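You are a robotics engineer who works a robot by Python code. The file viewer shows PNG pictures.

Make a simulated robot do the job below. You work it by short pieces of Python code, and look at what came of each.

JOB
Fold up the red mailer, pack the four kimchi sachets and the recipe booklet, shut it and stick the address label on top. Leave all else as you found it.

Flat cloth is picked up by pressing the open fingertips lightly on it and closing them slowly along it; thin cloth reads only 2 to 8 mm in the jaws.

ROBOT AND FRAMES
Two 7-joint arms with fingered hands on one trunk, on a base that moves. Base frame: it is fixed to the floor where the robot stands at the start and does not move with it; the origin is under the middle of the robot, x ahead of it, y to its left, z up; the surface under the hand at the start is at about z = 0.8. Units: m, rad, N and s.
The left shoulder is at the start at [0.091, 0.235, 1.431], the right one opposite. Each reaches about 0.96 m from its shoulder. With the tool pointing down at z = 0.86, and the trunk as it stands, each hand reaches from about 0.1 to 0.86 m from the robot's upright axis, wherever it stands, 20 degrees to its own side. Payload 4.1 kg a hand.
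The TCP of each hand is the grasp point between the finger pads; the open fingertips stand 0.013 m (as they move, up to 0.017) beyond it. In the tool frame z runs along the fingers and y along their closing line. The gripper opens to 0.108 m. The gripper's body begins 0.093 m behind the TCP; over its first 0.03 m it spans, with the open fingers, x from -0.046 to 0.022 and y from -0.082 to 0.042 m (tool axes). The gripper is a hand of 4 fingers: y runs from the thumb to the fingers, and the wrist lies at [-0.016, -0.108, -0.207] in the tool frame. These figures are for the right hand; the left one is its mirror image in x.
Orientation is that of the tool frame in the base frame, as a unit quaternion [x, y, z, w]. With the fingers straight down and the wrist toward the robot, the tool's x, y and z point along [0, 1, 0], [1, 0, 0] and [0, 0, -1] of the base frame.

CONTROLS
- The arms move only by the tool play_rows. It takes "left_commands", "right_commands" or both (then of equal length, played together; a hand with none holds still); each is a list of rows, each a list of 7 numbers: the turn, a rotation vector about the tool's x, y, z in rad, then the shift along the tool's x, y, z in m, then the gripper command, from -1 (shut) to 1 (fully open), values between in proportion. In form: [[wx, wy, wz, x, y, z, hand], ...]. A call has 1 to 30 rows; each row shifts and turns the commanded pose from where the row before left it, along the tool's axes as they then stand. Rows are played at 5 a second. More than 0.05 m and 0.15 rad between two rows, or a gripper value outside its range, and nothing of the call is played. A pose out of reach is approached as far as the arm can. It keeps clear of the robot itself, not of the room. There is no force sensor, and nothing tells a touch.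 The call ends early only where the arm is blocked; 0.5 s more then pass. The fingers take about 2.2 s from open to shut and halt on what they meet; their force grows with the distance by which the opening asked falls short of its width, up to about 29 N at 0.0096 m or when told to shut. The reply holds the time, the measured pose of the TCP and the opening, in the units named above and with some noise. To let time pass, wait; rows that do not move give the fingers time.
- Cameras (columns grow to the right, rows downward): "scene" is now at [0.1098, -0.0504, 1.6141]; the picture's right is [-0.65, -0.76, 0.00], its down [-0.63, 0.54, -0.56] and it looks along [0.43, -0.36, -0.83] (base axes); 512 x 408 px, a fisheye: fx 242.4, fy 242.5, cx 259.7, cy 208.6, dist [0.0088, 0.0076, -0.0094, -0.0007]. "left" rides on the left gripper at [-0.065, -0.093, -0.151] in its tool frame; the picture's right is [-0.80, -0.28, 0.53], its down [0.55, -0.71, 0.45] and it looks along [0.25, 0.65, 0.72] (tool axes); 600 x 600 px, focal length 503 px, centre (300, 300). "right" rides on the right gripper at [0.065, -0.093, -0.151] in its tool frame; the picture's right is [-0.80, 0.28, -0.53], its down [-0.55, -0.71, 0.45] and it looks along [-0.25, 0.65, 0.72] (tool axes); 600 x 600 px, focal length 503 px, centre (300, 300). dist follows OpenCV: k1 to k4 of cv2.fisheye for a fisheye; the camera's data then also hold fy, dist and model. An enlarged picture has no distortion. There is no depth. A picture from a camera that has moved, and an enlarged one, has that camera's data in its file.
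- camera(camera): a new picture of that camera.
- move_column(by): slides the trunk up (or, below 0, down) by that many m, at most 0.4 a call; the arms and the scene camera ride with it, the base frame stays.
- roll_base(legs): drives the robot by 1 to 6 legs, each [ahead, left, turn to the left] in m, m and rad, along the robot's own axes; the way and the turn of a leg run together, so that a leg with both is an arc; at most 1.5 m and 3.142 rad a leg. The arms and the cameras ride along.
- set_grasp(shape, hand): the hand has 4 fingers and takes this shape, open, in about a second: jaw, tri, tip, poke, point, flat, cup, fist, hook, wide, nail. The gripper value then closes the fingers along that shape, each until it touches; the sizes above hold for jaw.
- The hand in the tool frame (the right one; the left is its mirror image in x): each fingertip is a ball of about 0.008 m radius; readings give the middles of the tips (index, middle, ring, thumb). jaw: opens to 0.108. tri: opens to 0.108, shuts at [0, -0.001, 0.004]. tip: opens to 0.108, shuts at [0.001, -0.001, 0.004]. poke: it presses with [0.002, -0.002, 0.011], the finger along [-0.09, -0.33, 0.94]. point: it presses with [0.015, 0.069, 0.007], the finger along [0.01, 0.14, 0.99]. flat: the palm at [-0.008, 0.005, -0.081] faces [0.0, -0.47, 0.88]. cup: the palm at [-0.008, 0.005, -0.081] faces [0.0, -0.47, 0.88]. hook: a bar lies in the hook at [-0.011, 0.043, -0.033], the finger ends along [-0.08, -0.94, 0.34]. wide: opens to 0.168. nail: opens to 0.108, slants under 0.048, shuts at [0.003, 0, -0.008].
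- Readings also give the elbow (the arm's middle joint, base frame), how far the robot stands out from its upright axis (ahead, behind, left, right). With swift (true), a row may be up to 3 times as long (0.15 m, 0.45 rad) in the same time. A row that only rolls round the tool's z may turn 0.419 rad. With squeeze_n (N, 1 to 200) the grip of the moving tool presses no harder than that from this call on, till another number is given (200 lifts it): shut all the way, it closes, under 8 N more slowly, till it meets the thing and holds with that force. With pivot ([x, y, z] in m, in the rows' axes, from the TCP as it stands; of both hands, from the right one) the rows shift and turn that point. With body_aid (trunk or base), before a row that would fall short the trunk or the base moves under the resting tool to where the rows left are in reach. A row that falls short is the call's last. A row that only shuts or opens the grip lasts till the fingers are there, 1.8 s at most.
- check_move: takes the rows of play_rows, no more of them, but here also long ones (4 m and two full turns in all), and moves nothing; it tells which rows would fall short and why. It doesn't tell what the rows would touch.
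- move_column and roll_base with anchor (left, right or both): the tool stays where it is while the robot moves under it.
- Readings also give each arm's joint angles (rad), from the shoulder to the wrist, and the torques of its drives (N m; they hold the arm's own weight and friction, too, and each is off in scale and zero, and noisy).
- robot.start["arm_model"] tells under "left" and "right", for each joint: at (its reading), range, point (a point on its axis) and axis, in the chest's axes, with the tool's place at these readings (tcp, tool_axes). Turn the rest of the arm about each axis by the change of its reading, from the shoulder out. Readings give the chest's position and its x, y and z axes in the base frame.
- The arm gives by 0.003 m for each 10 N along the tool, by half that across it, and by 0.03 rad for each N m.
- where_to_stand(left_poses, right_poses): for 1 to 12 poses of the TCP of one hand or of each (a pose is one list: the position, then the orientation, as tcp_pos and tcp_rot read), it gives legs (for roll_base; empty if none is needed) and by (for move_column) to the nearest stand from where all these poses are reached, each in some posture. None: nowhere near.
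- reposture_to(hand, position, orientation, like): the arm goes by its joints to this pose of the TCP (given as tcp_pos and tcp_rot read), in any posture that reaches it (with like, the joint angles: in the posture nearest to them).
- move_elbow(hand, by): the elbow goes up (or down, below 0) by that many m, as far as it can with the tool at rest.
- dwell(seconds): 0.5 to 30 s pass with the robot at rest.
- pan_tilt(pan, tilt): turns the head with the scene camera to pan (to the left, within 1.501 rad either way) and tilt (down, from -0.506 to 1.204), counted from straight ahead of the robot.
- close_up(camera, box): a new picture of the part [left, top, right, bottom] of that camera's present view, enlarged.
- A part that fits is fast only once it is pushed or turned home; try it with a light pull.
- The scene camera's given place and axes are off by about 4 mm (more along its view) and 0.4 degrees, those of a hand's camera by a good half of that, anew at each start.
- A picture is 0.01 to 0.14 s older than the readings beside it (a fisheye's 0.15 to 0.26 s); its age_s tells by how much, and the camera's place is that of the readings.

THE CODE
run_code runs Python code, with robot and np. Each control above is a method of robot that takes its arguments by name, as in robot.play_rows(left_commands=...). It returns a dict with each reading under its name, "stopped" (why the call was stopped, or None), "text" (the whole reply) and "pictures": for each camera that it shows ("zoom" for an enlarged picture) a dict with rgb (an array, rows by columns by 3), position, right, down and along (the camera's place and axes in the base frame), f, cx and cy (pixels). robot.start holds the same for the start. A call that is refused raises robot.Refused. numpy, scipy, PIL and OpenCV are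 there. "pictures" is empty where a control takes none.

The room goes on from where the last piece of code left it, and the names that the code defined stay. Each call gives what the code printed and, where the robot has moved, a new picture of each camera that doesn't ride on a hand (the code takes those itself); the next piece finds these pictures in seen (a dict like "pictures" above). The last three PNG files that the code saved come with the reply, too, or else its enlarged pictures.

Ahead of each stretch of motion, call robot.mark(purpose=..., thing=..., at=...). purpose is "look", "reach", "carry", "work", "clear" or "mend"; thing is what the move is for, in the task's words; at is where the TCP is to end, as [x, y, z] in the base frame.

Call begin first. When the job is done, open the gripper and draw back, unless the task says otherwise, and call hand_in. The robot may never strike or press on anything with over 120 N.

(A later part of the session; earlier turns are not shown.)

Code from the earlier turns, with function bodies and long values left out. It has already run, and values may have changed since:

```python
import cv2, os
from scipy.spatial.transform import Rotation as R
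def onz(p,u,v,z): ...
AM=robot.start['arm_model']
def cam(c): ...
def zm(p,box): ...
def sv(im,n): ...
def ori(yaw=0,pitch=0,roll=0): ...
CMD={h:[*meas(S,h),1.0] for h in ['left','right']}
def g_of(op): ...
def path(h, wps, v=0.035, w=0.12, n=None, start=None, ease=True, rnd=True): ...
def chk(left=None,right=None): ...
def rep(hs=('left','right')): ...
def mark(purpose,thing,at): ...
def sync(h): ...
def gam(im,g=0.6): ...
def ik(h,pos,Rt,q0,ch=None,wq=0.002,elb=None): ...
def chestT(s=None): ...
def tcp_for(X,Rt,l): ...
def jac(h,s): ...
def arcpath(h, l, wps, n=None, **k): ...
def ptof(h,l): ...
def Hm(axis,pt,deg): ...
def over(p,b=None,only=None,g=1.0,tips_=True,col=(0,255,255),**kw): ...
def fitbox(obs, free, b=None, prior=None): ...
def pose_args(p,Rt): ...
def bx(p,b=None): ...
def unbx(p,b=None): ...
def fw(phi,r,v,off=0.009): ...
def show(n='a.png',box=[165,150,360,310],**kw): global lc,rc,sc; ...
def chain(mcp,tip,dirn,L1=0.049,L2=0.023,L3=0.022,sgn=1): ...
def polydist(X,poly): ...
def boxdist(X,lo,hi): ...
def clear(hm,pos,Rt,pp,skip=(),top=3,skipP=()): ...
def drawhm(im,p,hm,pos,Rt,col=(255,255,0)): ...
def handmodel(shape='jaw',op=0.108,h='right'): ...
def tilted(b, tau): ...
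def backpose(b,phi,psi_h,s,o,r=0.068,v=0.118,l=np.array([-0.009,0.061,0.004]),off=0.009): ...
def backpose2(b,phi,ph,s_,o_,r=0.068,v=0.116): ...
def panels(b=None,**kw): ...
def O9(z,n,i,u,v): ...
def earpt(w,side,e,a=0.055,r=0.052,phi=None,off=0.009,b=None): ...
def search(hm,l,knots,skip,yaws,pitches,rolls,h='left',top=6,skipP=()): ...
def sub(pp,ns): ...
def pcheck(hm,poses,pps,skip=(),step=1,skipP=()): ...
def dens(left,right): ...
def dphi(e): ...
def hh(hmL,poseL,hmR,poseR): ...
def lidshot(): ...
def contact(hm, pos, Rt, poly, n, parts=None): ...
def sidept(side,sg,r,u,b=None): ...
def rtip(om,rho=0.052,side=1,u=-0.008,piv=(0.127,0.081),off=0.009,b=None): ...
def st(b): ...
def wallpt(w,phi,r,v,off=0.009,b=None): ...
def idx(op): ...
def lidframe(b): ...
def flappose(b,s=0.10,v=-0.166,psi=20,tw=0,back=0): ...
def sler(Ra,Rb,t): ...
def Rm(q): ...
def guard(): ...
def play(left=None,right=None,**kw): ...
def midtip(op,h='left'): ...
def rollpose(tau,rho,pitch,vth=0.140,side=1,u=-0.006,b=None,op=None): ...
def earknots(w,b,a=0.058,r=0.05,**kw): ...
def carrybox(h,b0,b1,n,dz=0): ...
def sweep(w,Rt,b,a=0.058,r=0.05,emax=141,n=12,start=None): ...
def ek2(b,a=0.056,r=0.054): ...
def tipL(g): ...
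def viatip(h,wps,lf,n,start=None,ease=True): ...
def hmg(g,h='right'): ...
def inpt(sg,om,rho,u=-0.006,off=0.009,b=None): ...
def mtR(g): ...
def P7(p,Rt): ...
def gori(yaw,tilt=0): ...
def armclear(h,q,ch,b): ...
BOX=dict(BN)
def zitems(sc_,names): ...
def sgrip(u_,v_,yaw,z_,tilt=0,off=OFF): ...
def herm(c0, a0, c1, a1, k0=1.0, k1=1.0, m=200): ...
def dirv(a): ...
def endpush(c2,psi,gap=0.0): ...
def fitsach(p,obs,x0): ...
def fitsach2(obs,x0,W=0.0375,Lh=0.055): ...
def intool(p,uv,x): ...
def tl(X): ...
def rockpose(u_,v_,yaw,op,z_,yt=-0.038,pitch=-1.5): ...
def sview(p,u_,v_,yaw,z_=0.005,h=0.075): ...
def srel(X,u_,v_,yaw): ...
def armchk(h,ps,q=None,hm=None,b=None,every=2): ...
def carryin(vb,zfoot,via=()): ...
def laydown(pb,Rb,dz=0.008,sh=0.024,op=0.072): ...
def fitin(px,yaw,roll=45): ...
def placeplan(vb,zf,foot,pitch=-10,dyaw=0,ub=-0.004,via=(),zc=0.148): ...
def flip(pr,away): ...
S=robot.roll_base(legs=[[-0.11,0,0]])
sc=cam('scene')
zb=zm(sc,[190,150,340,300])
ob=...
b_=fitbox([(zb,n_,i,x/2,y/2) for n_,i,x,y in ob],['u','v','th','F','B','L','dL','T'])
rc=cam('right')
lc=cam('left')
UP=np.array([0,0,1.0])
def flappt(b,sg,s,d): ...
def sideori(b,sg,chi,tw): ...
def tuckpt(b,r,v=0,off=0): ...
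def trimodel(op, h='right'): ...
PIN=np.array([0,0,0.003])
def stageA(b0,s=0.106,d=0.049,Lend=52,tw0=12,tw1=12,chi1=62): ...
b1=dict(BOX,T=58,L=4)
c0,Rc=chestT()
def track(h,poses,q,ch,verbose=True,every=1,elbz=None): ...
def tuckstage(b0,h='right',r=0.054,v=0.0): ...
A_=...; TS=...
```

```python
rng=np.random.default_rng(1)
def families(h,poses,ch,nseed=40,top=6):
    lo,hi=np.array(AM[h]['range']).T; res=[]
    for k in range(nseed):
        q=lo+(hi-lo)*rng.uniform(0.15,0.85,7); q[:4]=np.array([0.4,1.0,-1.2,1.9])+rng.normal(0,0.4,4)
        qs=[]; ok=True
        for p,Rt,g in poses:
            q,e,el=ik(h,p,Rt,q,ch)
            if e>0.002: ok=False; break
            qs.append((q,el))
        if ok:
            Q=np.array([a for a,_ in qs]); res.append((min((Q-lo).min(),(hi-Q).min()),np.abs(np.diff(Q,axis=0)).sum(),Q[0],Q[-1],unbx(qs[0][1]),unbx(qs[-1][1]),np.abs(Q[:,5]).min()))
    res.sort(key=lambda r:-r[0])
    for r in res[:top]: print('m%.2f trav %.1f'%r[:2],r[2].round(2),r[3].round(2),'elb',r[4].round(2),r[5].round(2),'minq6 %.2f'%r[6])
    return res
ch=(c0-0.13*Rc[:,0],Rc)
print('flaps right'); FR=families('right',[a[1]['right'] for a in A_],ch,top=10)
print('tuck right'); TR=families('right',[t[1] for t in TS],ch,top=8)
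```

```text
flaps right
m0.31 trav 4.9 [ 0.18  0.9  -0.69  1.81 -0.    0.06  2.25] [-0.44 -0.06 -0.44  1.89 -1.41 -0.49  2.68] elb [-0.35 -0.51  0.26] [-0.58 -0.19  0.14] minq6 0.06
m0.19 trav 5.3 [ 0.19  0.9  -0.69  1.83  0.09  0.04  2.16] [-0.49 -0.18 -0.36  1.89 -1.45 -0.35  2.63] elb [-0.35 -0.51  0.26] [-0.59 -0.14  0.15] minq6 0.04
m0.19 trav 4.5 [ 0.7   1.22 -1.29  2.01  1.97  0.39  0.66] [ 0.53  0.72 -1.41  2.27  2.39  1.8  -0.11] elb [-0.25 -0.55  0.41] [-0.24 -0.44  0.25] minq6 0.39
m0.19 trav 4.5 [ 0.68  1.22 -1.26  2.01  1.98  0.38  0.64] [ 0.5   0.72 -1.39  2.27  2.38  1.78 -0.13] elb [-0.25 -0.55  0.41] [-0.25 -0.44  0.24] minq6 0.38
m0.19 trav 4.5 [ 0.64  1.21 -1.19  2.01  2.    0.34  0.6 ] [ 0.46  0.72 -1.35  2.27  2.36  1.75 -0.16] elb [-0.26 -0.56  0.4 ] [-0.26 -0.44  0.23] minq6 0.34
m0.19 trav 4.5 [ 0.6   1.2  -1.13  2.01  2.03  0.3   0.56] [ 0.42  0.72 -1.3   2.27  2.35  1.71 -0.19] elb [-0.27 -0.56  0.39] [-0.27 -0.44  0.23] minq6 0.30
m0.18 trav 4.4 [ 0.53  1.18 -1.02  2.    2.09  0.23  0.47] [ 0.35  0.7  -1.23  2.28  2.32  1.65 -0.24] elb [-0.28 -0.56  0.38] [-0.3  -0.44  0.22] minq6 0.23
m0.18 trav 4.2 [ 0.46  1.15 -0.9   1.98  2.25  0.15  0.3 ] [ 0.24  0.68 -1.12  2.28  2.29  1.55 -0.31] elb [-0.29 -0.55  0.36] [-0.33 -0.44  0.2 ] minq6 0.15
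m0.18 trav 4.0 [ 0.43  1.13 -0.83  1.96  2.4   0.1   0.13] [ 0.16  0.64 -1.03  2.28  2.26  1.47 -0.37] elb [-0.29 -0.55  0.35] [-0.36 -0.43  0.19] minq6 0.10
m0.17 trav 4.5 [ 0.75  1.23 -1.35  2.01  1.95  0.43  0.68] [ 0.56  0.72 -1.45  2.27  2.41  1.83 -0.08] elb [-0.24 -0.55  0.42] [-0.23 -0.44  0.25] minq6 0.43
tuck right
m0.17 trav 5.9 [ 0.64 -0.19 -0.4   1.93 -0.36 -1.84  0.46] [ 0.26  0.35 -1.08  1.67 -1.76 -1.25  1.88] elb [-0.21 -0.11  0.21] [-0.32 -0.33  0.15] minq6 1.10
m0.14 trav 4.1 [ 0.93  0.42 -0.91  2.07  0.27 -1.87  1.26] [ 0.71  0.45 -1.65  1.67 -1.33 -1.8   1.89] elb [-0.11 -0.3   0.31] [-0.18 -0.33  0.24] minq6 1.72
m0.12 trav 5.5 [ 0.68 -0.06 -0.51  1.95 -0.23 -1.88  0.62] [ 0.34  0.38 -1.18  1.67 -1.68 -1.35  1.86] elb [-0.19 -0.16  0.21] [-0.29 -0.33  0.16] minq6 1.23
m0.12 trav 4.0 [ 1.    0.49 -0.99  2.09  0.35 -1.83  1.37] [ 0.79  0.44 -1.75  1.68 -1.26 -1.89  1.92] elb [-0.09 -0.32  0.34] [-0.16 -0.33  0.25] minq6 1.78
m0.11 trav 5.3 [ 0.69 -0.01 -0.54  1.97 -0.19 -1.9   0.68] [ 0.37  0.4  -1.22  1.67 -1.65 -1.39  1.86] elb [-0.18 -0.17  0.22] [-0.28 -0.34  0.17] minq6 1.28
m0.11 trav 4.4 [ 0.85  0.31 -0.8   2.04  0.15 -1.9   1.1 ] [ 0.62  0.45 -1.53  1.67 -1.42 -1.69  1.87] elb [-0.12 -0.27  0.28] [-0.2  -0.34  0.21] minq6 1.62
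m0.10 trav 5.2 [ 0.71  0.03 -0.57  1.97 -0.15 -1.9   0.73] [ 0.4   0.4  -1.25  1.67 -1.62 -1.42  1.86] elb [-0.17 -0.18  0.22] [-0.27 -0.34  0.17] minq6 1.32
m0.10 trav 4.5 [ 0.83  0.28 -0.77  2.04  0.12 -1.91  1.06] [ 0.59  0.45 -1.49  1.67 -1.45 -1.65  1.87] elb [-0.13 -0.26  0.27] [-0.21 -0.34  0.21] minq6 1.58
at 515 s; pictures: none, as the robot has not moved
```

```python
def tuckstage(b0,tw,r=0.052,v=-0.03,sg=-1,pe=82):
    K=[(b0['T'],b0['L'],10),(12,b0['L']+1,28),(32,b0['L']+4,47),(60,b0['L']+8,pe-14),(85,b0['L']+10,pe-4),(105,b0['L']+11,pe)]
    out=[]
    for T_,L_,pit in K:
        b=dict(b0,T=T_,L=L_); Rt=ori(b['th'],pit,0)@R.from_rotvec([0,np.radians(-sg*tw),0]).as_matrix(); out.append((b,(tuckpt(b,r,v)-Rt@PIN,Rt,-1.0)))
    return out
for tw,v_ in ((25,-0.02),(45,-0.05),(70,-0.088)):
    TS=tuckstage(BOX,tw,v=v_); print(tw,'z axis',(TS[0][1][1][:,2]@np.c_[dirv(BOX['th']),dirv(BOX['th']+90),UP]).round(2),[clear(trimodel(0.004),t[1][0],t[1][1],panels(t[0]),skip=('i2','m2','t2'),top=1)[0] for t in TS])
    TR=families('right',[t[1] for t in TS],ch,top=4,nseed=30)
    q=np.array(S['right_joint angles']); st_=(CMD['right'][0]-0.13*Rc[:,0],CMD['right'][1],1.0)
    q=track('right',path('right',[(TS[0][1][0]-0.04*TS[0][1][1][:,2],TS[0][1][1],None)],start=st_,n=10),q,ch,every=10)
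    q=track('right',[t[1] for t in TS],q,ch,every=2)
    q=track('right',path('right',[A_[0][1]['right']],start=TS[-1][1],n=10),q,ch,every=4)
```

```text
25 z axis [ 0.16  0.42 -0.89] [(0.4, 'r1', 'T'), (-1.7, 'i1', 'T'), (-0.3, 'i1', 'T'), (0.2, 'r1', 'T'), (2.7, 'r1', 'T'), (1.9, 't1', 'T')]
m0.28 trav 4.9 [ 0.53  0.01 -0.31  2.13  0.12 -1.68  0.72] [-0.25 -0.11 -0.43  1.85 -0.34  0.42  0.24] elb [-0.22 -0.2   0.18] [-0.51 -0.17  0.13] minq6 0.10
m0.27 trav 6.2 [ 0.64  0.44 -0.61  2.18  0.33 -1.52  1.19] [ 0.31  0.63 -1.06  1.74 -1.86 -0.98  2.4 ] elb [-0.18 -0.34  0.24] [-0.3  -0.42  0.2 ] minq6 0.75
m0.27 trav 5.5 [ 0.72  0.6  -0.75  2.2   0.38 -1.43  1.37] [ 0.37  0.66 -1.16  1.74 -1.79 -1.06  2.38] elb [-0.16 -0.39  0.28] [-0.28 -0.43  0.21] minq6 0.87
m0.27 trav 5.5 [ 0.73  0.61 -0.76  2.2   0.38 -1.42  1.39] [ 0.38  0.66 -1.16  1.74 -1.79 -1.07  2.38] elb [-0.16 -0.39  0.28] [-0.28 -0.43  0.21] minq6 0.88
   0 [ 1.31  0.96 -1.99  2.35  0.42 -0.44  0.74] e0.000 lim 0.16 elb [-0.11 -0.45  0.49]
   9 [ 1.2   1.03 -1.31  2.28  0.49 -1.11  1.91] e0.000 lim 0.23 elb [-0.13 -0.47  0.48]
   0 [ 1.15  0.95 -1.35  2.22  0.4  -1.11  1.93] e0.000 lim 0.30 elb [-0.12 -0.45  0.46]
   2 [ 0.85  0.86 -1.46  2.2  -0.67 -1.24  2.05] e0.000 lim 0.31 elb [-0.16 -0.46  0.35]
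   4 [ 0.74  0.75 -1.63  1.85 -1.43 -1.42  2.29] e0.000 lim 0.59 elb [-0.18 -0.43  0.29]
   5 [ 0.73  0.71 -1.64  1.74 -1.51 -1.46  2.34] e0.000 lim 0.55 elb [-0.18 -0.42  0.28]
   0 [ 0.73  0.73 -1.64  1.76 -1.49 -1.45  2.39] e0.000 lim 0.56 elb [-0.19 -0.43  0.29]
   4 [ 0.28  0.88 -0.94  1.85 -1.47 -0.61  3.  ] e0.001 lim 0.00 elb [-0.32 -0.5   0.26]
   8 [ 0.12  0.76 -0.47  1.67 -0.91  0.25  3.  ] e0.000 lim 0.00 elb [-0.36 -0.48  0.22]
   9 [ 0.14  0.78 -0.49  1.65 -0.84  0.27  3.  ] e0.000 lim 0.00 elb [-0.36 -0.48  0.23]
45 z axis [ 0.12  0.71 -0.7 ] [(-10.4, 'r1', 'T'), (-8.8, 'r1', 'T'), (-9.7, 'r1', 'T'), (-8.6, 'r1', 'T'), (-5.2, 'r2', 'T'), (-1.3, 'r1', 'T')]
m0.36 trav 7.5 [ 0.94  1.1  -1.27  2.15  0.17 -0.62  2.14] [-0.13  0.01 -0.21  1.71 -0.72  0.72  0.97] elb [-0.18 -0.51  0.43] [-0.46 -0.23  0.12] minq6 0.29
m0.35 trav 7.1 [ 0.89  1.08 -1.2   2.16  0.22 -0.65  2.07] [-0.13  0.03 -0.24  1.71 -0.68  0.7   0.94] elb [-0.18 -0.51  0.42] [-0.46 -0.23  0.12] minq6 0.26
m0.35 trav 7.0 [ 0.88  1.07 -1.19  2.16  0.23 -0.65  2.05] [-0.13  0.03 -0.24  1.72 -0.66  0.7   0.93] elb [-0.19 -0.51  0.41] [-0.46 -0.24  0.12] minq6 0.26
m0.34 trav 6.7 [ 0.81  1.04 -1.09  2.17  0.29 -0.69  1.94] [-0.12  0.07 -0.28  1.73 -0.6   0.67  0.89] elb [-0.19 -0.51  0.39] [-0.46 -0.25  0.12] minq6 0.23
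   0 [ 1.31  0.96 -1.99  2.35  0.43 -0.42  0.73] e0.000 lim 0.16 elb [-0.11 -0.45  0.49]
   9 [ 0.8   1.13 -1.03  2.23  0.4  -0.68  1.89] e0.000 lim 0.29 elb [-0.21 -0.53  0.41]
   0 [ 0.78  1.02 -1.05  2.17  0.32 -0.71  1.89] e0.000 lim 0.34 elb [-0.19 -0.5   0.38]
   2 [ 0.22  0.67 -0.69  2.09 -0.57 -0.37  1.7 ] e0.000 lim 0.42 elb [-0.33 -0.44  0.2 ]
   4 [-0.13  0.12 -0.32  1.83 -0.6   0.52  0.96] e0.000 lim 0.52 elb [-0.46 -0.27  0.12]
   5 [-0.12  0.08 -0.3   1.73 -0.57  0.66  0.86] e0.000 lim 0.48 elb [-0.46 -0.25  0.12]
   0 [-0.12  0.1  -0.3   1.74 -0.56  0.62  0.91] e0.000 lim 0.50 elb [-0.46 -0.26  0.12]
   4 [-0.05  0.42 -0.42  1.86 -0.32  0.17  1.5 ] e0.000 lim 0.66 elb [-0.43 -0.38  0.15]
   8 [ 0.16  0.87 -0.66  1.85  0.15  0.01  2.03] e0.000 lim 0.66 elb [-0.36 -0.51  0.25]
   9 [ 0.19  0.91 -0.7   1.85  0.19  0.03  2.06] e0.000 lim 0.67 elb [-0.35 -0.51  0.26]
70 z axis [ 0.06  0.94 -0.34] [(1.4, 'i1', 'T'), (-0.6, 'i1', 'T'), (0.6, 'i1', 'T'), (3.8, 'i1', 'T'), (7.8, 'i1', 'T'), (6.6, 't1', 'T')]
m0.57 trav 4.6 [ 0.52  1.02 -0.89  1.94 -0.03 -0.08  2.28] [ 0.08  0.38 -0.39  1.52 -0.34  1.    1.08] elb [-0.26 -0.52  0.33] [-0.38 -0.36  0.15] minq6 0.06
m0.53 trav 4.4 [ 0.5   1.01 -0.87  1.98  0.15 -0.12  2.1 ] [ 0.1   0.44 -0.47  1.54 -0.23  0.97  1.  ] elb [-0.26 -0.52  0.33] [-0.37 -0.38  0.15] minq6 0.03
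m0.51 trav 4.9 [ 0.53  1.02 -0.9   1.9  -0.22 -0.04  2.49] [ 0.07  0.32 -0.31  1.5  -0.45  1.03  1.16] elb [-0.26 -0.52  0.33] [-0.38 -0.34  0.14] minq6 0.04
m0.49 trav 4.1 [ 0.48  0.99 -0.82  2.02  0.35 -0.17  1.88] [ 0.12  0.51 -0.56  1.57 -0.1   0.94  0.9 ] elb [-0.26 -0.52  0.32] [-0.36 -0.4   0.17] minq6 0.01
   0 [ 1.31  0.97 -2.    2.34  0.44 -0.39  0.72] e0.000 lim 0.17 elb [-0.11 -0.45  0.49]
   9 [ 0.41  1.04 -0.66  2.09  0.83 -0.23  1.46] e0.000 lim 0.42 elb [-0.29 -0.53  0.32]
   0 [ 0.4   0.9  -0.65  2.08  0.72 -0.31  1.47] e0.000 lim 0.44 elb [-0.28 -0.5   0.28]
   2 [ 0.2   0.77 -0.63  2.    0.42  0.2   1.05] e0.000 lim 0.51 elb [-0.34 -0.48  0.23]
   4 [ 0.17  0.68 -0.72  1.73  0.2   0.81  0.73] e0.000 lim 0.78 elb [-0.35 -0.45  0.2 ]
   5 [ 0.18  0.65 -0.74  1.63  0.17  0.92  0.69] e0.000 lim 0.88 elb [-0.34 -0.44  0.19]
   0 [ 0.18  0.66 -0.74  1.65  0.19  0.89  0.71] e0.000 lim 0.87 elb [-0.35 -0.44  0.2 ]
   4 [ 0.1   0.74 -0.66  1.84  0.47  0.41  1.05] e0.000 lim 0.67 elb [-0.37 -0.47  0.21]
   8 [ 0.15  0.87 -0.6   1.95  0.75 -0.08  1.44] e0.000 lim 0.56 elb [-0.36 -0.51  0.25]
   9 [ 0.16  0.89 -0.61  1.95  0.78 -0.11  1.47] e0.000 lim 0.56 elb [-0.35 -0.51  0.25]
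at 515 s; pictures: none, as the robot has not moved
```

```python
print('wall base',[onz(sc,*uv,-0.802).round(2) for uv in [(180,146),(150,184),(127,213)]])
BACK=0.13; sh_=BACK*Rc[:,0]
def tuckstage(b0,tw=70,r=0.050,v=-0.088,sg=-1,pe=92):
    K=[(b0['T'],6),(12,24),(32,44),(60,68),(85,pe-7),(106,pe)]
    out=[]
    for T_,pit in K:
        b=dict(b0,T=T_); Rt=ori(b['th'],pit-5,0)@R.from_rotvec([0,np.radians(-sg*tw),0]).as_matrix(); out.append((b,(tuckpt(b,r,v)-Rt@PIN,Rt,-1.0)))
    return out
TS=tuckstage(BOX,75); A_=stageA(dict(BOX,T=58),s=0.110,d=0.046,Lend=55,tw1=14)
for b,e in A_[-3:]: print(clear(trimodel(0.004),*e['right'][:2],panels(b),skipP=('dR',),top=3),clear(trimodel(0.004),*e['right'][:2],{'d':panels(b)['dR']},skip=('i2','m2','t2'),top=1))
for b,e in TS: print(clear(trimodel(0.004),*e[:2],panels(b),skipP=('T',),top=2),clear(trimodel(0.004),*e[:2],{'d':panels(b)['T']},skip=('i2','m2','t2'),top=1))
G0=g_of(0.04)
pR,RR=TS[0][1][:2]; preR=(pR-0.085*RR[:,2],RR,G0)
RL0=sideori(BOX,1,4,12); pL0=flappt(BOX,1,0.110,0.046)-RL0@PIN; preL=(pL0-0.075*RL0[:,2],RL0,G0)
print(unbx(preR[0]),unbx(preL[0]))
Rmid=sler(CMD['right'][1],RR,0.45)
psR=path('right',[(bx((-0.015,-0.2,0.15)),sler(CMD['right'][1],RR,0.15),None),(bx((0.03,-0.27,0.24)),Rmid,None),(preR[0]+sh_-0.03*dirv(114),RR,G0)],n=24)
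psL=path('left',[(bx((0.02,0.31,0.2)),sler(CMD['left'][1],RL0,0.5),None),(preL[0]+sh_+0.02*dirv(114),RL0,G0)],n=24)
q=armchk('right',psR,every=3,hm=trimodel(0.08)); print(q.round(2)); q=armchk('left',psL,every=4,hm=trimodel(0.08,'left')); print(q.round(2))
S_=lambda e:(e[0]+sh_,e[1],e[2])
r_=chk(right=psR[::3]+[psR[-1]]+[S_(t[1]) for t in TS]+[S_((TS[-1][1][0]-0.06*TS[-1][1][1][:,2],TS[-1][1][1],G0)),S_((A_[0][1]['right'][0]-0.06*A_[0][1]['right'][1][:,2],A_[0][1]['right'][1],G0))]+[S_(a[1]['right']) for a in A_])
r_=chk(left=psL[::3]+[psL[-1]]+[S_(a[1]['left']) for a in A_])
```

```text
wall base [array([ 0.92,  1.46, -0.8 ]), array([ 0.43,  1.43, -0.8 ]), array([ 0.11,  1.43, -0.8 ])]
[(26.4, 'i2', 'L'), (46.1, 'i1', 'T'), (62.5, 'r1', 'aR')] [(-3.9, 't1', 'd')]
[(25.0, 'i2', 'L'), (32.9, 't0', 'T'), (42.2, 'r1', 'aR')] [(-5.0, 't1', 'd')]
[(9.3, 't0', 'T'), (12.4, 'r1', 'aR'), (12.4, 'r1', 'sR')] [(-2.8, 't1', 'd')]
[(32.1, 'r1', 'L'), (37.9, 'r1', 'dR')] [(4.1, 'i1', 'd')]
[(32.9, 'r1', 'L'), (38.8, 'r1', 'dR')] [(2.0, 'i1', 'd')]
[(32.9, 'r1', 'L'), (38.2, 'r1', 'dR')] [(2.0, 'i1', 'd')]
[(32.4, 'r1', 'L'), (35.0, 'r1', 'dR')] [(3.1, 'i1', 'd')]
[(29.7, 'r1', 'dR'), (31.6, 'r1', 'L')] [(5.1, 'i1', 'd')]
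[(23.0, 'r1', 'dR'), (28.6, 'r1', 'L')] [(7.9, 'i1', 'd')]
[ 0.10386368 -0.17300147  0.31231362] [0.09167898 0.23940791 0.20603814]
0 [-25. 140. 121.] e0.0000 q4 2.36 (0.043, 'T') [(46.9, 'wrist', 'T'), (50.4, 't2', 'aR')]
3 [ -4.  85. 131.] e0.0000 q4 2.39 (0.083, 'T') [(38.8, 't2', 'aR'), (38.8, 't2', 'sR')]
6 [ 31.  -7. 148.] e0.0000 q4 2.35 (0.151, 'dR') [(51.5, 'palm', 'dR'), (62.2, 'm2', 'aR')]
9 [ 71. -42. 196.] e0.0000 q4 2.21 (0.216, 'dR') [(45.3, 'm1', 'dR'), (83.2, 'm1', 'L')]
12 [113. -57. 244.] e0.0000 q4 2.10 (0.267, 'dR') [(58.0, 'm2', 'dR'), (108.3, 'i2', 'L')]
15 [163. -11. 266.] e0.0000 q4 2.06 (0.25, 'dR') [(78.3, 'm2', 'dR'), (98.6, 'i2', 'T')]
18 [213.  36. 289.] e0.0000 q4 2.05 (0.228, 'dR') [(78.5, 't2', 'dR'), (113.5, 't2', 'T')]
21 [255.  74. 308.] e0.0000 q4 2.05 (0.205, 'dR') [(108.1, 't2', 'T'), (112.7, 'i2', 'card')]
23 [263.  82. 312.] e0.0000 q4 2.05 (0.2, 'dR') [(106.8, 'i2', 'card'), (111.3, 't2', 'T')]
[ 1.53  1.38 -2.17  2.05  1.54  0.61  1.32]
0 [-251.  422.  161.] e0.0000 q4 2.21 (0.294, 'dL') [(155.1, 'm2', 'sL'), (155.2, 'm2', 'aL')]
4 [-219.  434.  172.] e0.0000 q4 2.09 (0.293, 'dL') [(147.3, 'm1', 'dL'), (162.3, 't2', 'table')]
8 [-173.  450.  188.] e0.0000 q4 1.95 (0.298, 'dL') [(106.1, 'm1', 'dL'), (163.4, 't2', 'table')]
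12 [-118.  466.  201.] e0.0000 q4 1.85 (0.294, 'dL') [(82.0, 'i2', 'dL'), (148.4, 'i2', 'L')]
16 [-37. 481. 203.] e0.0000 q4 1.74 (0.264, 'dL') [(94.3, 'i2', 'dL'), (152.3, 'i2', 'L')]
20 [ 42. 496. 205.] e0.0000 q4 1.68 (0.227, 'dL') [(88.0, 't2', 'dL'), (142.1, 'm2', 'disp')]
23 [ 65. 500. 206.] e0.0000 q4 1.67 (0.215, 'dL') [(95.3, 't2', 'dL'), (143.2, 'm2', 'disp')]
[ 0.34  1.08 -0.84  1.67  0.08  0.35  2.33]
every row is in reach
right fingertips at the last pose, as now bent (base frame): [[0.715, -0.445, 0.928], [0.712, -0.449, 0.91], [0.62, -0.438, 0.908], [0.643, -0.359, 0.912]]
every row is in reach
left fingertips at the last pose, as now bent (base frame): [[0.666, -0.133, 0.927], [0.662, -0.131, 0.908], [0.654, -0.128, 0.893], [0.621, -0.247, 0.912]]
at 515 s; pictures: scene
```

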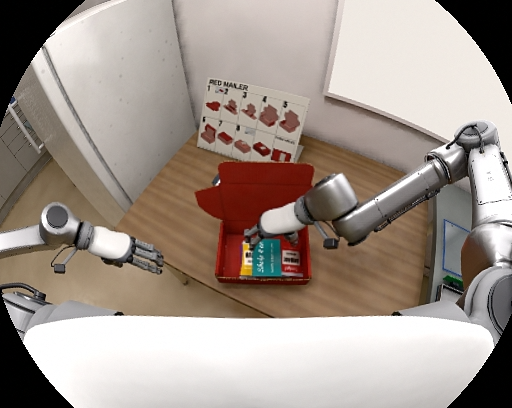

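```python
mark('reach','lid flaps of the red mailer',pL0)
S=robot.set_grasp(shape='tri',hand='left'); CMD['left'][2]=1.0
psL=path('left',[(bx((0.02,0.31,0.2)),sler(CMD['left'][1],RL0,0.5),None),(preL[0]+sh_+0.01*dirv(114),RL0,G0)],n=22)
psR=path('right',[(bx((-0.015,-0.2,0.15)),sler(CMD['right'][1],RR,0.15),g_of(0.07)),(bx((0.03,-0.27,0.24)),Rmid,None),(preR[0]+sh_-0.02*dirv(114),RR,G0)],n=22)
play(left=psL,right=psR,quiet=True); print(S['stopped'])
if S['stopped'] is None:
    S=robot.roll_base(legs=[[-BACK,0,0]]); print(S['stopped'],S['robot x, y, heading']); sync('right'); sync('left')
rep(); show('a.png',box=[160,100,370,310])
```

```text
None
None [0.0482, -0.3991, 0.184]
left tcp [-48.5 434.7 206.1] err [0. 0. 0.] ang [ 27.7  -0.  -78.1] rerr 0.000 open 0.0407 tri
   tips [[-20.9, 441.9, 213.2], [-24.4, 445.4, 196.2], [-85.1, 486.7, 191.2], [-71.2, 419.8, 202.6]]
   q [0.335, 1.087, -0.843, 1.702, 0.113, 0.326, 2.288] elbow [-0.57  0.55  0.32]
   tau [15.7, 13.98, 10.62, 3.67, -0.48, 1.1, -0.17]
right tcp [139.5  34.5 312.9] err [0. 0. 0.] ang [27.4  3.7 75. ] rerr 0.000 open 0.0407 tri
   tips [[162.6, 51.7, 320.5], [164.5, 47.1, 304.3], [158.6, -27.7, 302.4], [112.7, 25.3, 309.7]]
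   q [1.23, 1.44, -1.735, 2.1, 1.557, 0.391, 1.237] elbow [-0.02 -0.44  0.55]
   tau [15.94, 8.86, 8.34, 1.39, -0.96, 1.21, -0.01]
t 523.6 chest [-0.501 -0.034  0.497]
at 524 s; pictures: scene, a.png
```

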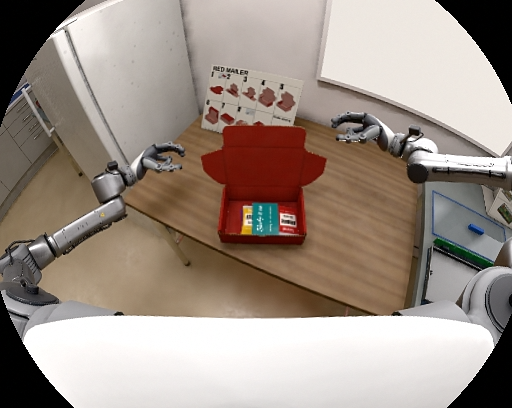

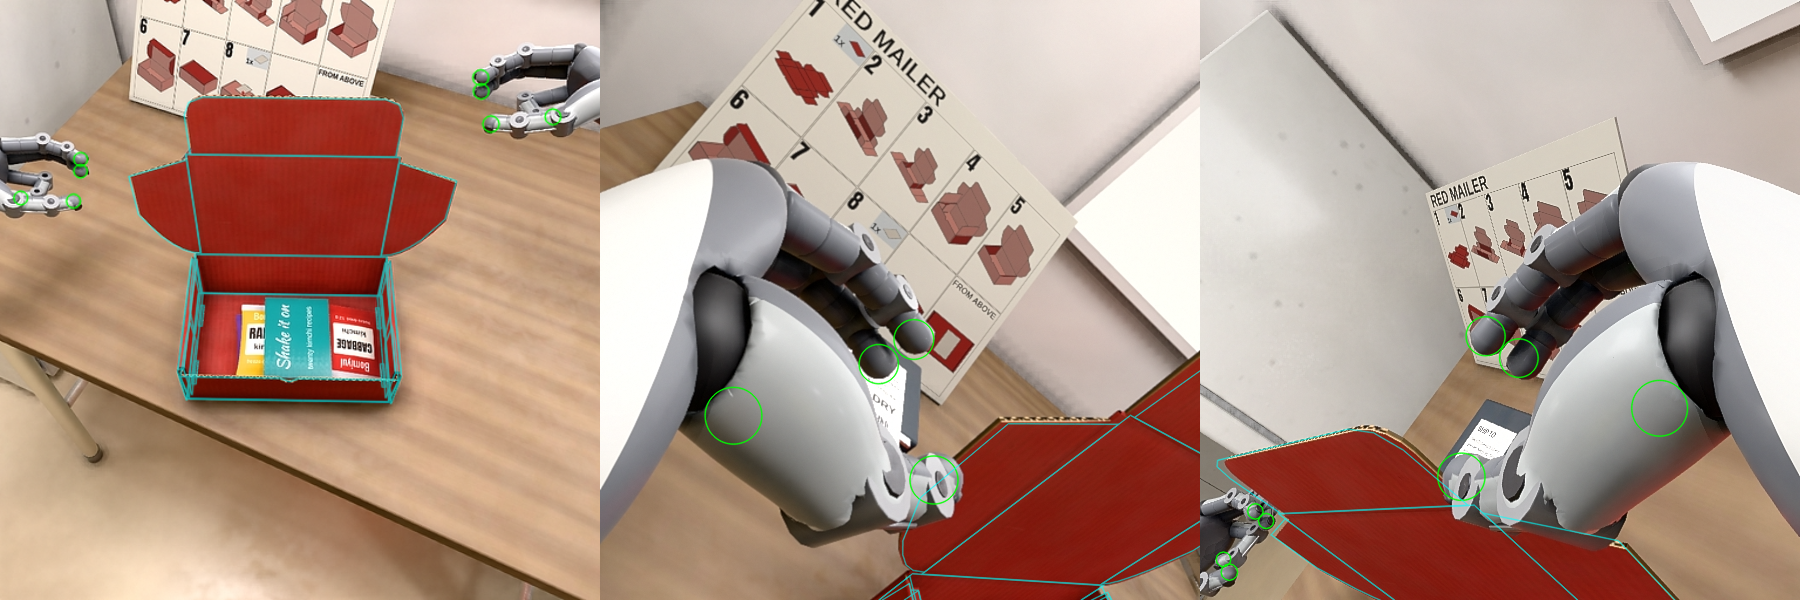

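```python
gR=(pR,RR,G0); gL=(pL0,RL0,G0)
eT=TS[-1][1]; a0=A_[0][1]
seqR=[gR]+[t[1] for t in TS]+[(eT[0]-0.06*eT[1][:,2],eT[1],G0),(a0['right'][0]-0.06*a0['right'][1][:,2],a0['right'][1],G0)]+[a[1]['right'] for a in A_]
seqL=[gL]*9+[a[1]['left'] for a in A_]
r_=chk(left=seqL,right=seqR)
ch=chestT()
print('R'); track('right',seqR,np.array(S['right_joint angles']),ch,every=2)
print('L'); track('left',seqL[8:],np.array(S['left_joint angles']),ch,every=2)
```

```text
every row is in reach
left fingertips at the last pose, as now bent (base frame): [[0.529, -0.188, 0.927], [0.524, -0.188, 0.91], [0.451, -0.2, 0.907], [0.507, -0.24, 0.917]]
right fingertips at the last pose, as now bent (base frame): [[0.572, -0.449, 0.927], [0.568, -0.451, 0.909], [0.494, -0.463, 0.907], [0.535, -0.406, 0.916]]
R
   0 [ 1.43  1.19 -1.89  2.11  2.11  0.51  0.79] e0.000 lim 0.40 elb [-0.16 -0.5   0.56]
   2 [ 1.32  1.18 -1.88  2.12  1.92  0.74  0.62] e0.000 lim 0.40 elb [-0.16 -0.51  0.52]
   4 [ 1.08  1.05 -1.88  1.93  1.34  1.22  0.25] e0.000 lim 0.58 elb [-0.16 -0.49  0.44]
   6 [ 0.98  0.9  -1.89  1.63  1.05  1.48  0.08] e0.000 lim 0.53 elb [-0.15 -0.46  0.38]
   8 [ 1.21  1.29 -2.03  2.01  1.76  0.77  1.03] e0.000 lim 0.50 elb [-0.2  -0.54  0.51]
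   10 [ 1.24  1.1  -1.98  2.18  2.43  1.15  0.53] e0.000 lim 0.33 elb [-0.15 -0.5   0.49]
   12 [ 1.12  0.84 -1.78  2.29  2.77  1.84  0.3 ] e0.000 lim 0.09 elb [-0.11 -0.43  0.41]
   14 [ 0.92  0.72 -1.65  2.3   2.63  2.01  0.12] e0.000 lim 0.00 elb [-0.14 -0.41  0.33]
   16 [ 0.79  0.68 -1.7   2.25  2.52  2.    0.11] e0.000 lim 0.00 elb [-0.16 -0.41  0.29]
L
   0 [ 0.37  0.93 -0.87  1.74  0.06  0.15  2.26] e0.000 lim 0.74 elb [-0.31  0.53  0.28]
   2 [ 0.05  0.58 -0.55  1.96 -0.29 -0.37  2.26] e0.000 lim 0.55 elb [-0.41  0.44  0.17]
   4 [-0.15  0.08 -0.51  2.   -0.91 -0.68  2.33] e0.000 lim 0.48 elb [-0.48  0.26  0.11]
   6 [-0.28 -0.02 -0.56  1.95 -1.24 -0.67  2.53] e0.000 lim 0.38 elb [-0.53  0.22  0.12]
   8 [-0.36  0.04 -0.58  1.87 -1.41 -0.63  2.76] e0.000 lim 0.24 elb [-0.56  0.24  0.13]
at 524 s; pictures: scene
```

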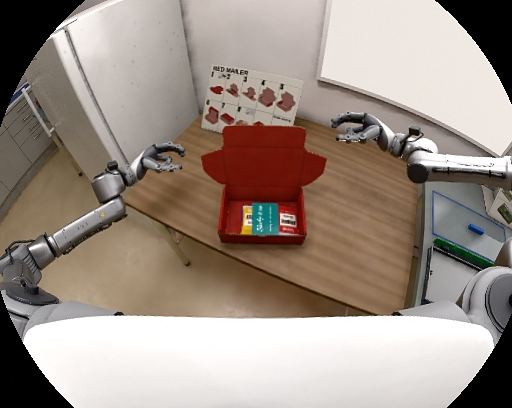

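```python
mark('reach','lid of the red mailer',pR)
psR=path('right',[(pR-0.05*RR[:,2],RR,G0),(pR,RR,g_of(0.03))],n=6); psL=path('left',[(pL0-0.04*RL0[:,2],RL0,G0),(pL0,RL0,g_of(0.03))],n=6)
psR+=[(pR,RR,-1.0)]; psL+=[(pL0,RL0,-1.0)]
play(left=psL,right=psR,squeeze_n=200,quiet=True); rep()
show('a.png',box=[160,100,370,310])
```

```text
left tcp [ -9.7 361.9 191.5] err [0.8 0.4 1.1] ang [ 28.5  -0.9 -78.1] rerr 0.005 open 0.0001 tri
   tips [[-1.6, 358.8, 201.8], [-4.0, 363.8, 182.4], [-49.3, 419.7, 178.3], [-14.7, 356.3, 192.1]]
   q [0.363, 0.934, -0.869, 1.752, 0.08, 0.145, 2.239] elbow [-0.54  0.53  0.28]
   tau [16.59, 11.81, 9.82, 4.98, -0.93, 0.98, -0.23]
right tcp [100.4 129.3 288.9] err [-0.  -0.1 -1.4] ang [28.1  4.4 75.1] rerr 0.003 open 0.0 tri
   tips [[103.7, 139.4, 297.2], [105.3, 130.9, 277.3], [120.9, 62.9, 279.8], [92.5, 129.7, 287.9]]
   q [1.354, 1.216, -1.775, 2.122, 2.175, 0.456, 0.7] elbow [ 0.02 -0.37  0.54]
   tau [19.02, 8.05, 8.53, 1.41, -0.89, 1.27, -0.12]
t 527.1 chest [-0.502 -0.034  0.497]
at 527 s; pictures: scene, a.png
```

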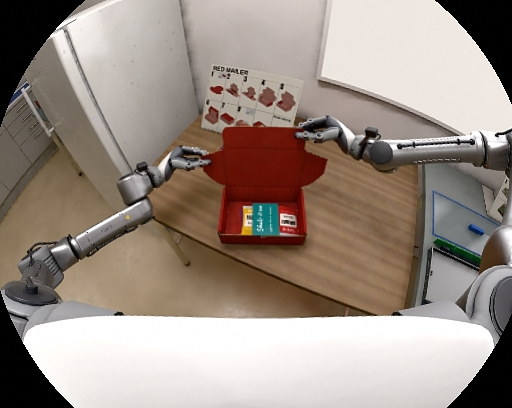

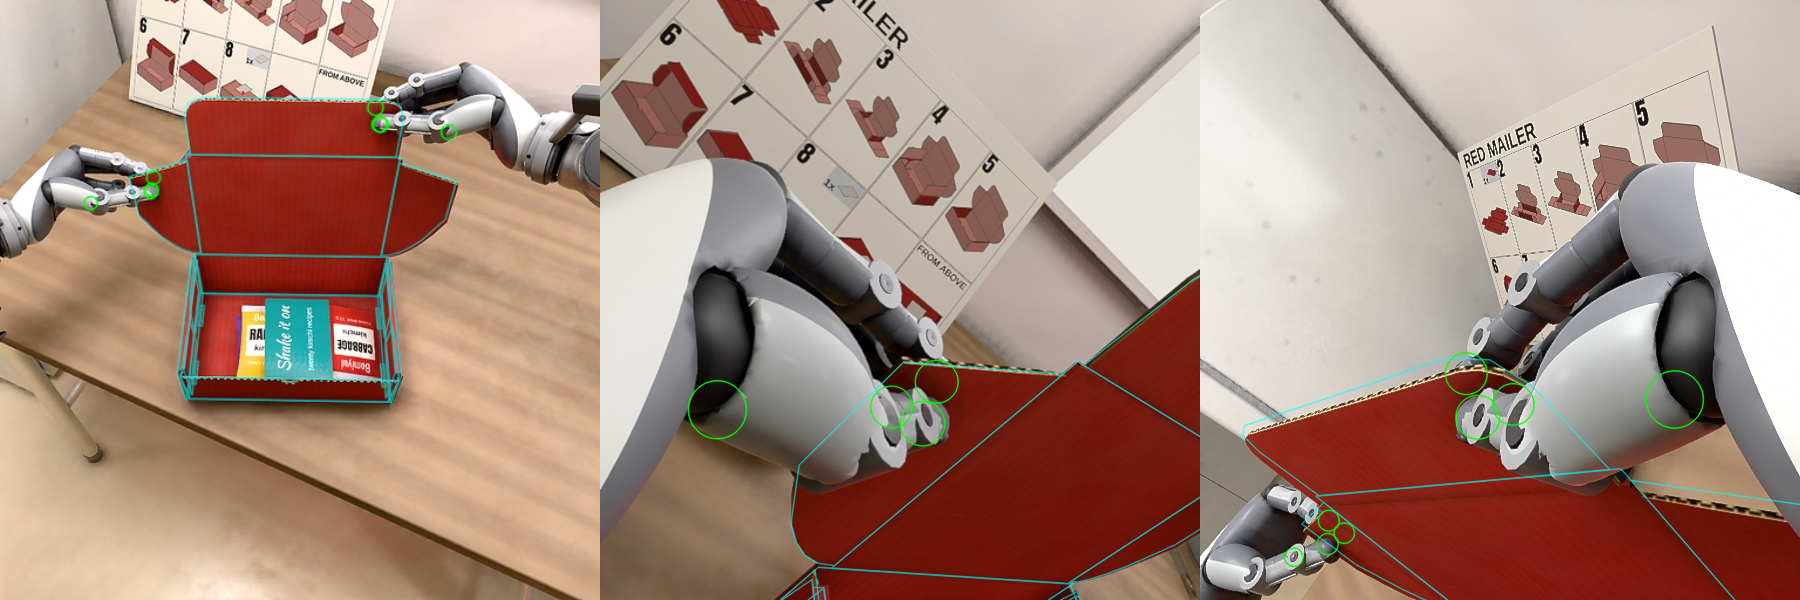

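```python
def tuckposes(b0,Ts,tw=75,r=0.050,v=-0.088):
    out=[]
    for T_ in Ts:
        pit=np.interp(T_,[1.7,12,32,60,85,106],[6,24,44,68,86,98]); b=dict(b0,T=T_)
        Rt=ori(b['th'],pit-5,0)@R.from_rotvec([0,np.radians(tw),0]).as_matrix(); out.append((tuckpt(b,r,v)-Rt@PIN,Rt,-1.0))
    return out
ps=tuckposes(BOX,[3,6,10,16,23,30,37,44,51,58,65,72,79,85])
mark('work','tuck of the red mailer lid',ps[-1][0])
play(right=ps,quiet=True); rep()
show('a.png',box=[160,100,370,310],T=85)
```

```text
left tcp [ -9.8 362.1 191.5] err [0.6 0.5 1.1] ang [ 28.3  -0.5 -78.1] rerr 0.002 open 0.0001 tri
   tips [[-3.4, 359.5, 201.1], [-3.4, 362.9, 181.5], [-48.1, 427.2, 179.9], [-14.6, 355.9, 191.8]]
   q [0.365, 0.935, -0.867, 1.754, 0.08, 0.143, 2.239] elbow [-0.54  0.53  0.28]
   tau [16.18, 10.63, 10.16, 5.56, -0.93, 1.45, -0.16]
right tcp [ 50.9 106.7 251.4] err [-1.2 -1.4  3.2] ang [98.6 88.3  8.5] rerr 0.011 open 0.0 tri
   tips [[40.5, 110.9, 259.6], [64.1, 113.2, 254.4], [87.1, 40.2, 245.4], [48.5, 108.0, 246.4]]
   q [0.935, 0.974, -1.775, 1.765, 1.061, 1.337, 0.136] elbow [ 0.02 -0.35  0.38]
   tau [15.52, 9.01, 4.61, 1.8, -0.2, -0.18, -0.11]
t 530.4 chest [-0.503 -0.033  0.496]
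at 530 s; pictures: scene, a.png
```

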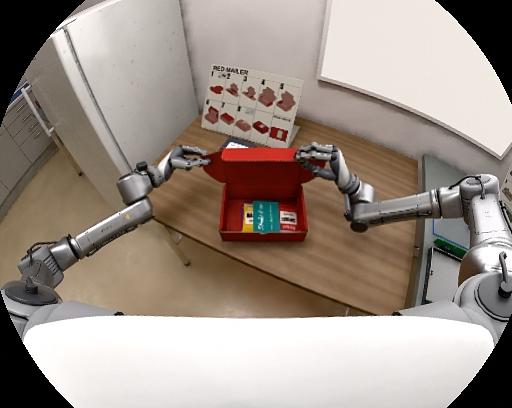

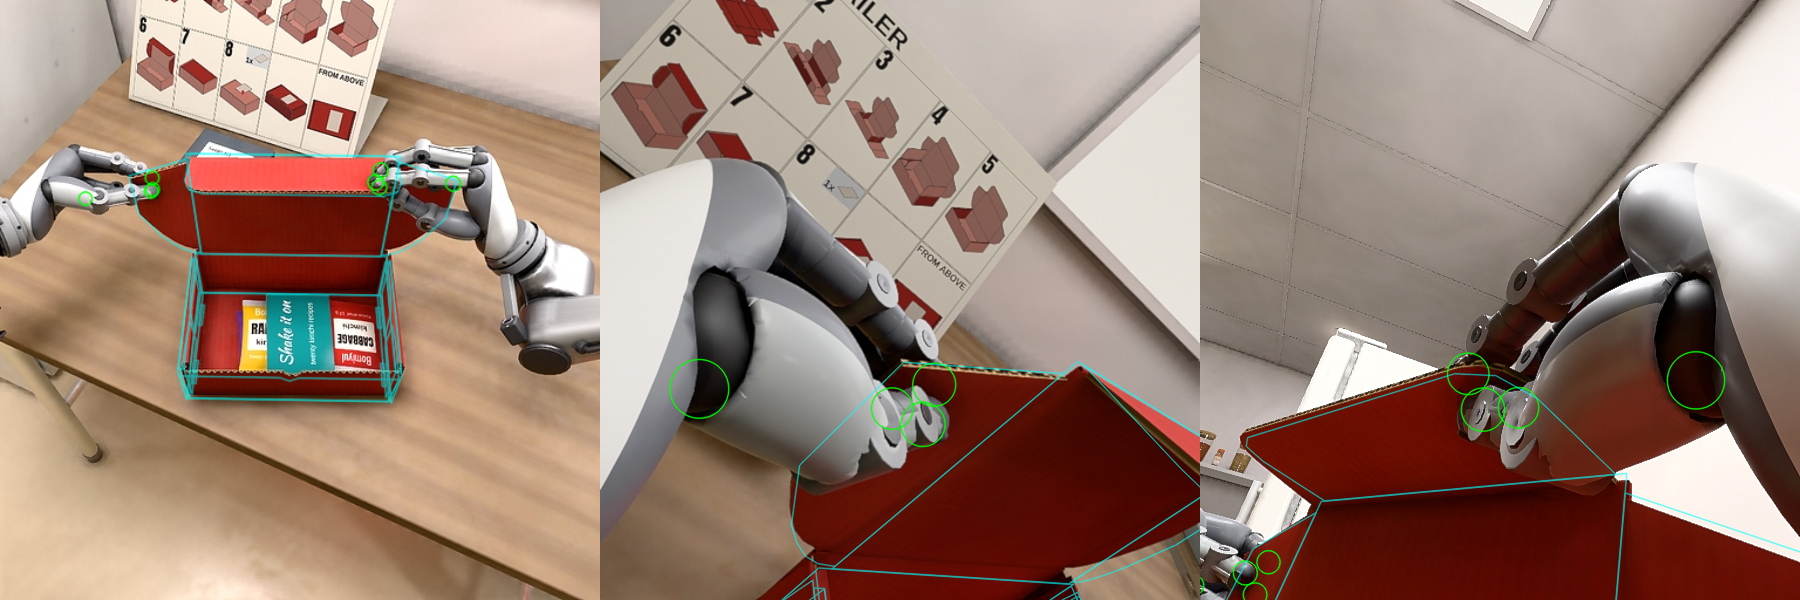

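```python
zb=zm(sc,[195,135,335,255]); sv(cv2.resize(gam(zb['rgb'],0.8),(1024,1024),interpolation=cv2.INTER_CUBIC),'a.png')
```

```text
at 530 s; pictures: a.png
```

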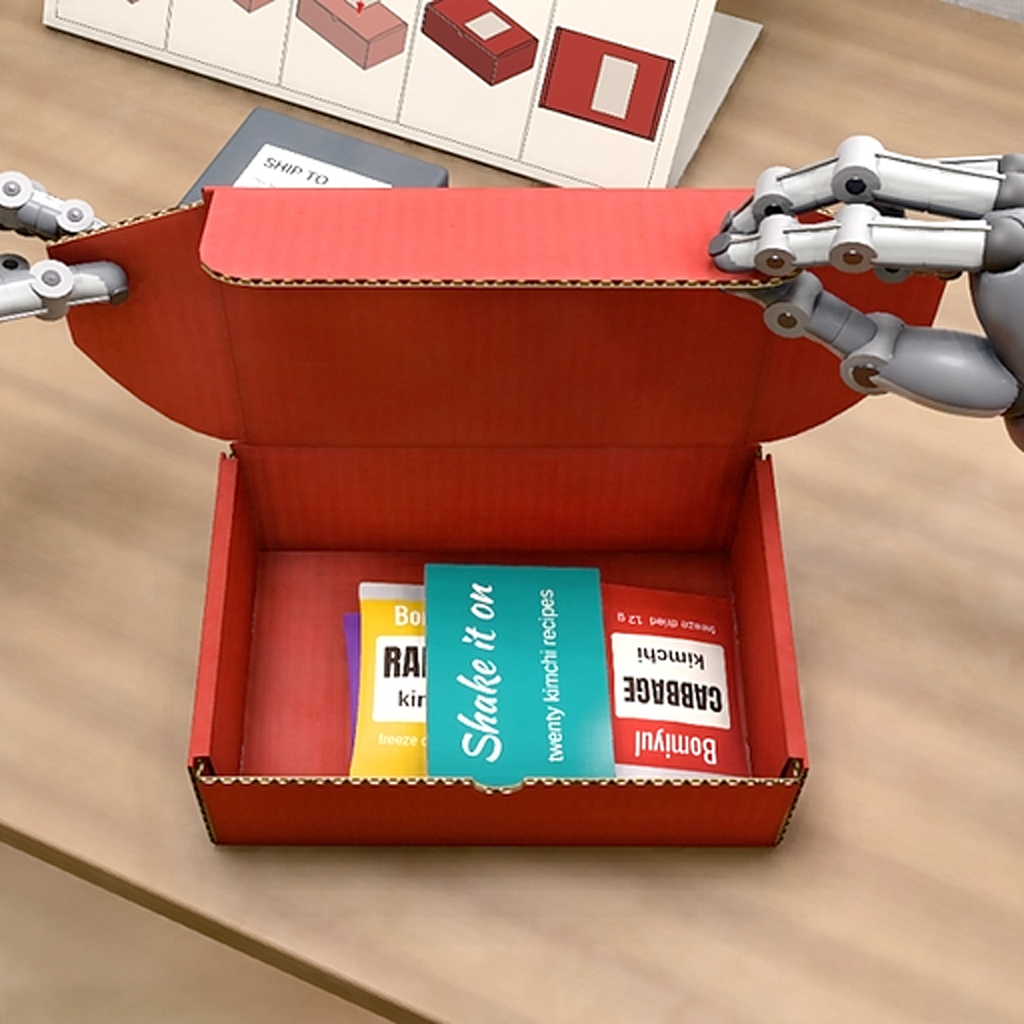

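```python
ob=[('L',1,203,188),('dL',6,47,246),('dL',5,72,341),('sL',1,187,766),('sR',1,809,765),('sL',2,221,457),('sR',2,772,459),('base',3,212,843),('base',0,779,845),('F',1,202,777),('F',5,799,778),('T',3,240,282)]
b_=fitbox([(zb,n_,i,x/2,y/2) for n_,i,x,y in ob],['u','v','th','F','L','dL','T','z'],b=dict(BOX,T=78))
b2=fitbox([(zb,n_,i,x/2,y/2) for n_,i,x,y in ob],['u','v','th','F','L','dL','T','tilt'],b=dict(BOX,T=78))
sv(np.hstack([cv2.resize(over(zb,b=b2),(600,600)),over(lc,b=b2),over(rc,b=b2)]),'a.png')
```

```text
{'u': -0.0242, 'v': 0.1714, 'th': 24.8, 'F': 85.6, 'L': 5.7, 'dL': -1.5, 'T': 72.5, 'z': 0.001} res mm [1.  1.3 0.5 1.3 2.  1.3 2.  0.7 0.5 2.3 0.5 3.6]
{'u': -0.0246, 'v': 0.1714, 'th': 24.8, 'F': 84.9, 'L': 6.0, 'dL': -1.9, 'T': 73.1, 'tilt': -0.9} res mm [1.  0.9 0.9 0.8 1.2 0.6 2.1 0.7 0.6 2.4 0.5 3.8]
at 530 s; pictures: a.png
```

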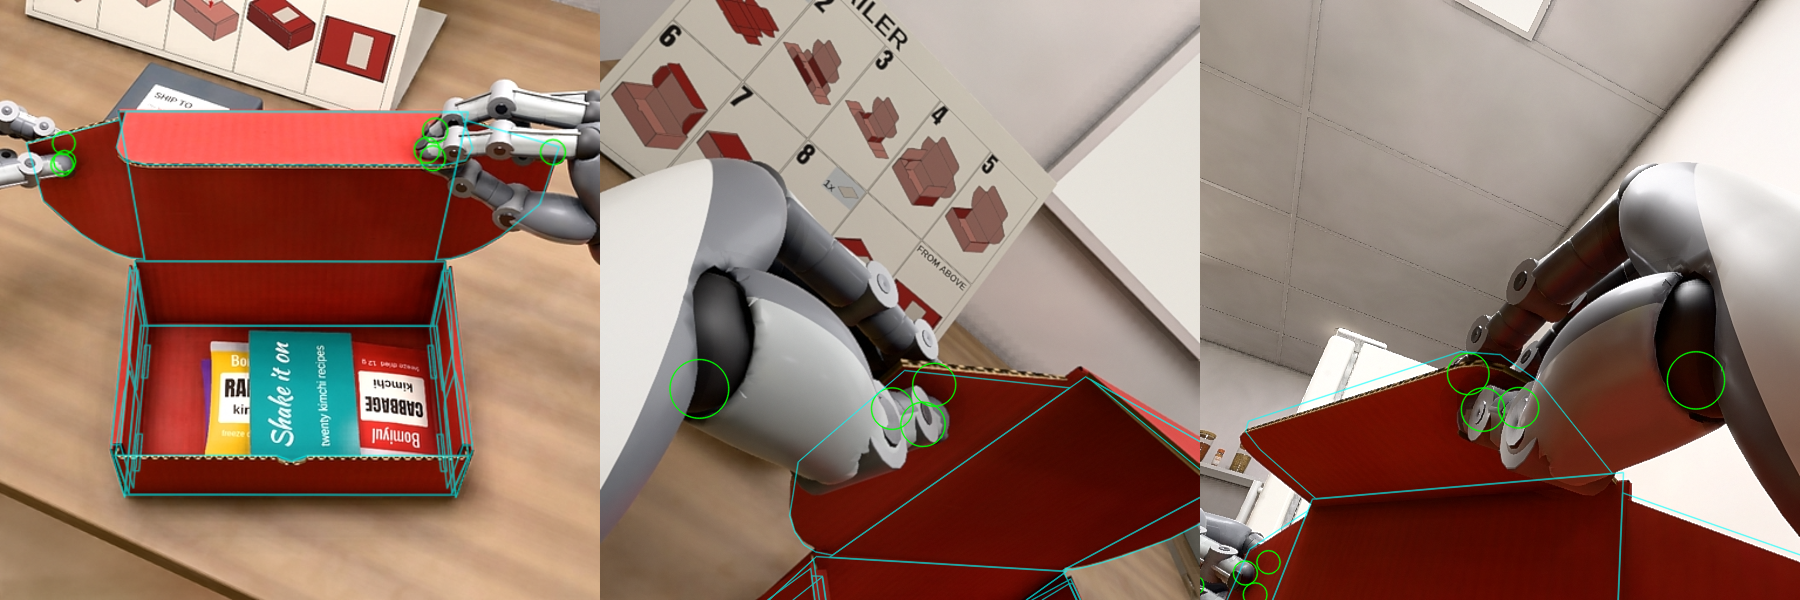

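```python
def tuckposes(b0,Ts,tw=75,r=0.050,v=-0.088):
    out=[]
    for T_ in Ts:
        pit=np.interp(T_,[1.7,12,32,60,85,113],[6,24,44,68,86,105]); b=dict(b0,T=T_)
        Rt=ori(b['th'],pit-5,0)@R.from_rotvec([0,np.radians(tw),0]).as_matrix(); out.append((tuckpt(b,r,v)-Rt@PIN,Rt,-1.0))
    return out
ps=tuckposes(BOX,[91,98,105,110,113])
play(right=ps,quiet=True); rep(['right'])
sc=cam('scene'); zb1=zm(sc,[195,135,335,255]); lc1=cam('left')
sv(np.hstack([cv2.resize(over(zb1,b=dict(b_,T=100)),(600,600)),over(lc1,b=dict(b_,T=100))]),'a.png')
```

```text
right tcp [ 52.7 107.5 226.3] err [-1.1 -1.4  2.5] ang [ 98.5  93.2 -10. ] rerr 0.012 open 0.0 tri
   tips [[41.7, 111.0, 230.3], [57.8, 111.9, 234.9], [90.3, 41.6, 222.7], [51.7, 109.2, 220.5]]
   q [0.906, 0.855, -1.775, 1.497, 0.857, 1.534, 0.014] elbow [ 0.01 -0.31  0.35]
   tau [17.29, 8.92, 5.31, 1.47, 0.01, 0.0, -0.02]
t 532.1 chest [-0.503 -0.032  0.496]
at 532 s; pictures: scene, a.png
```

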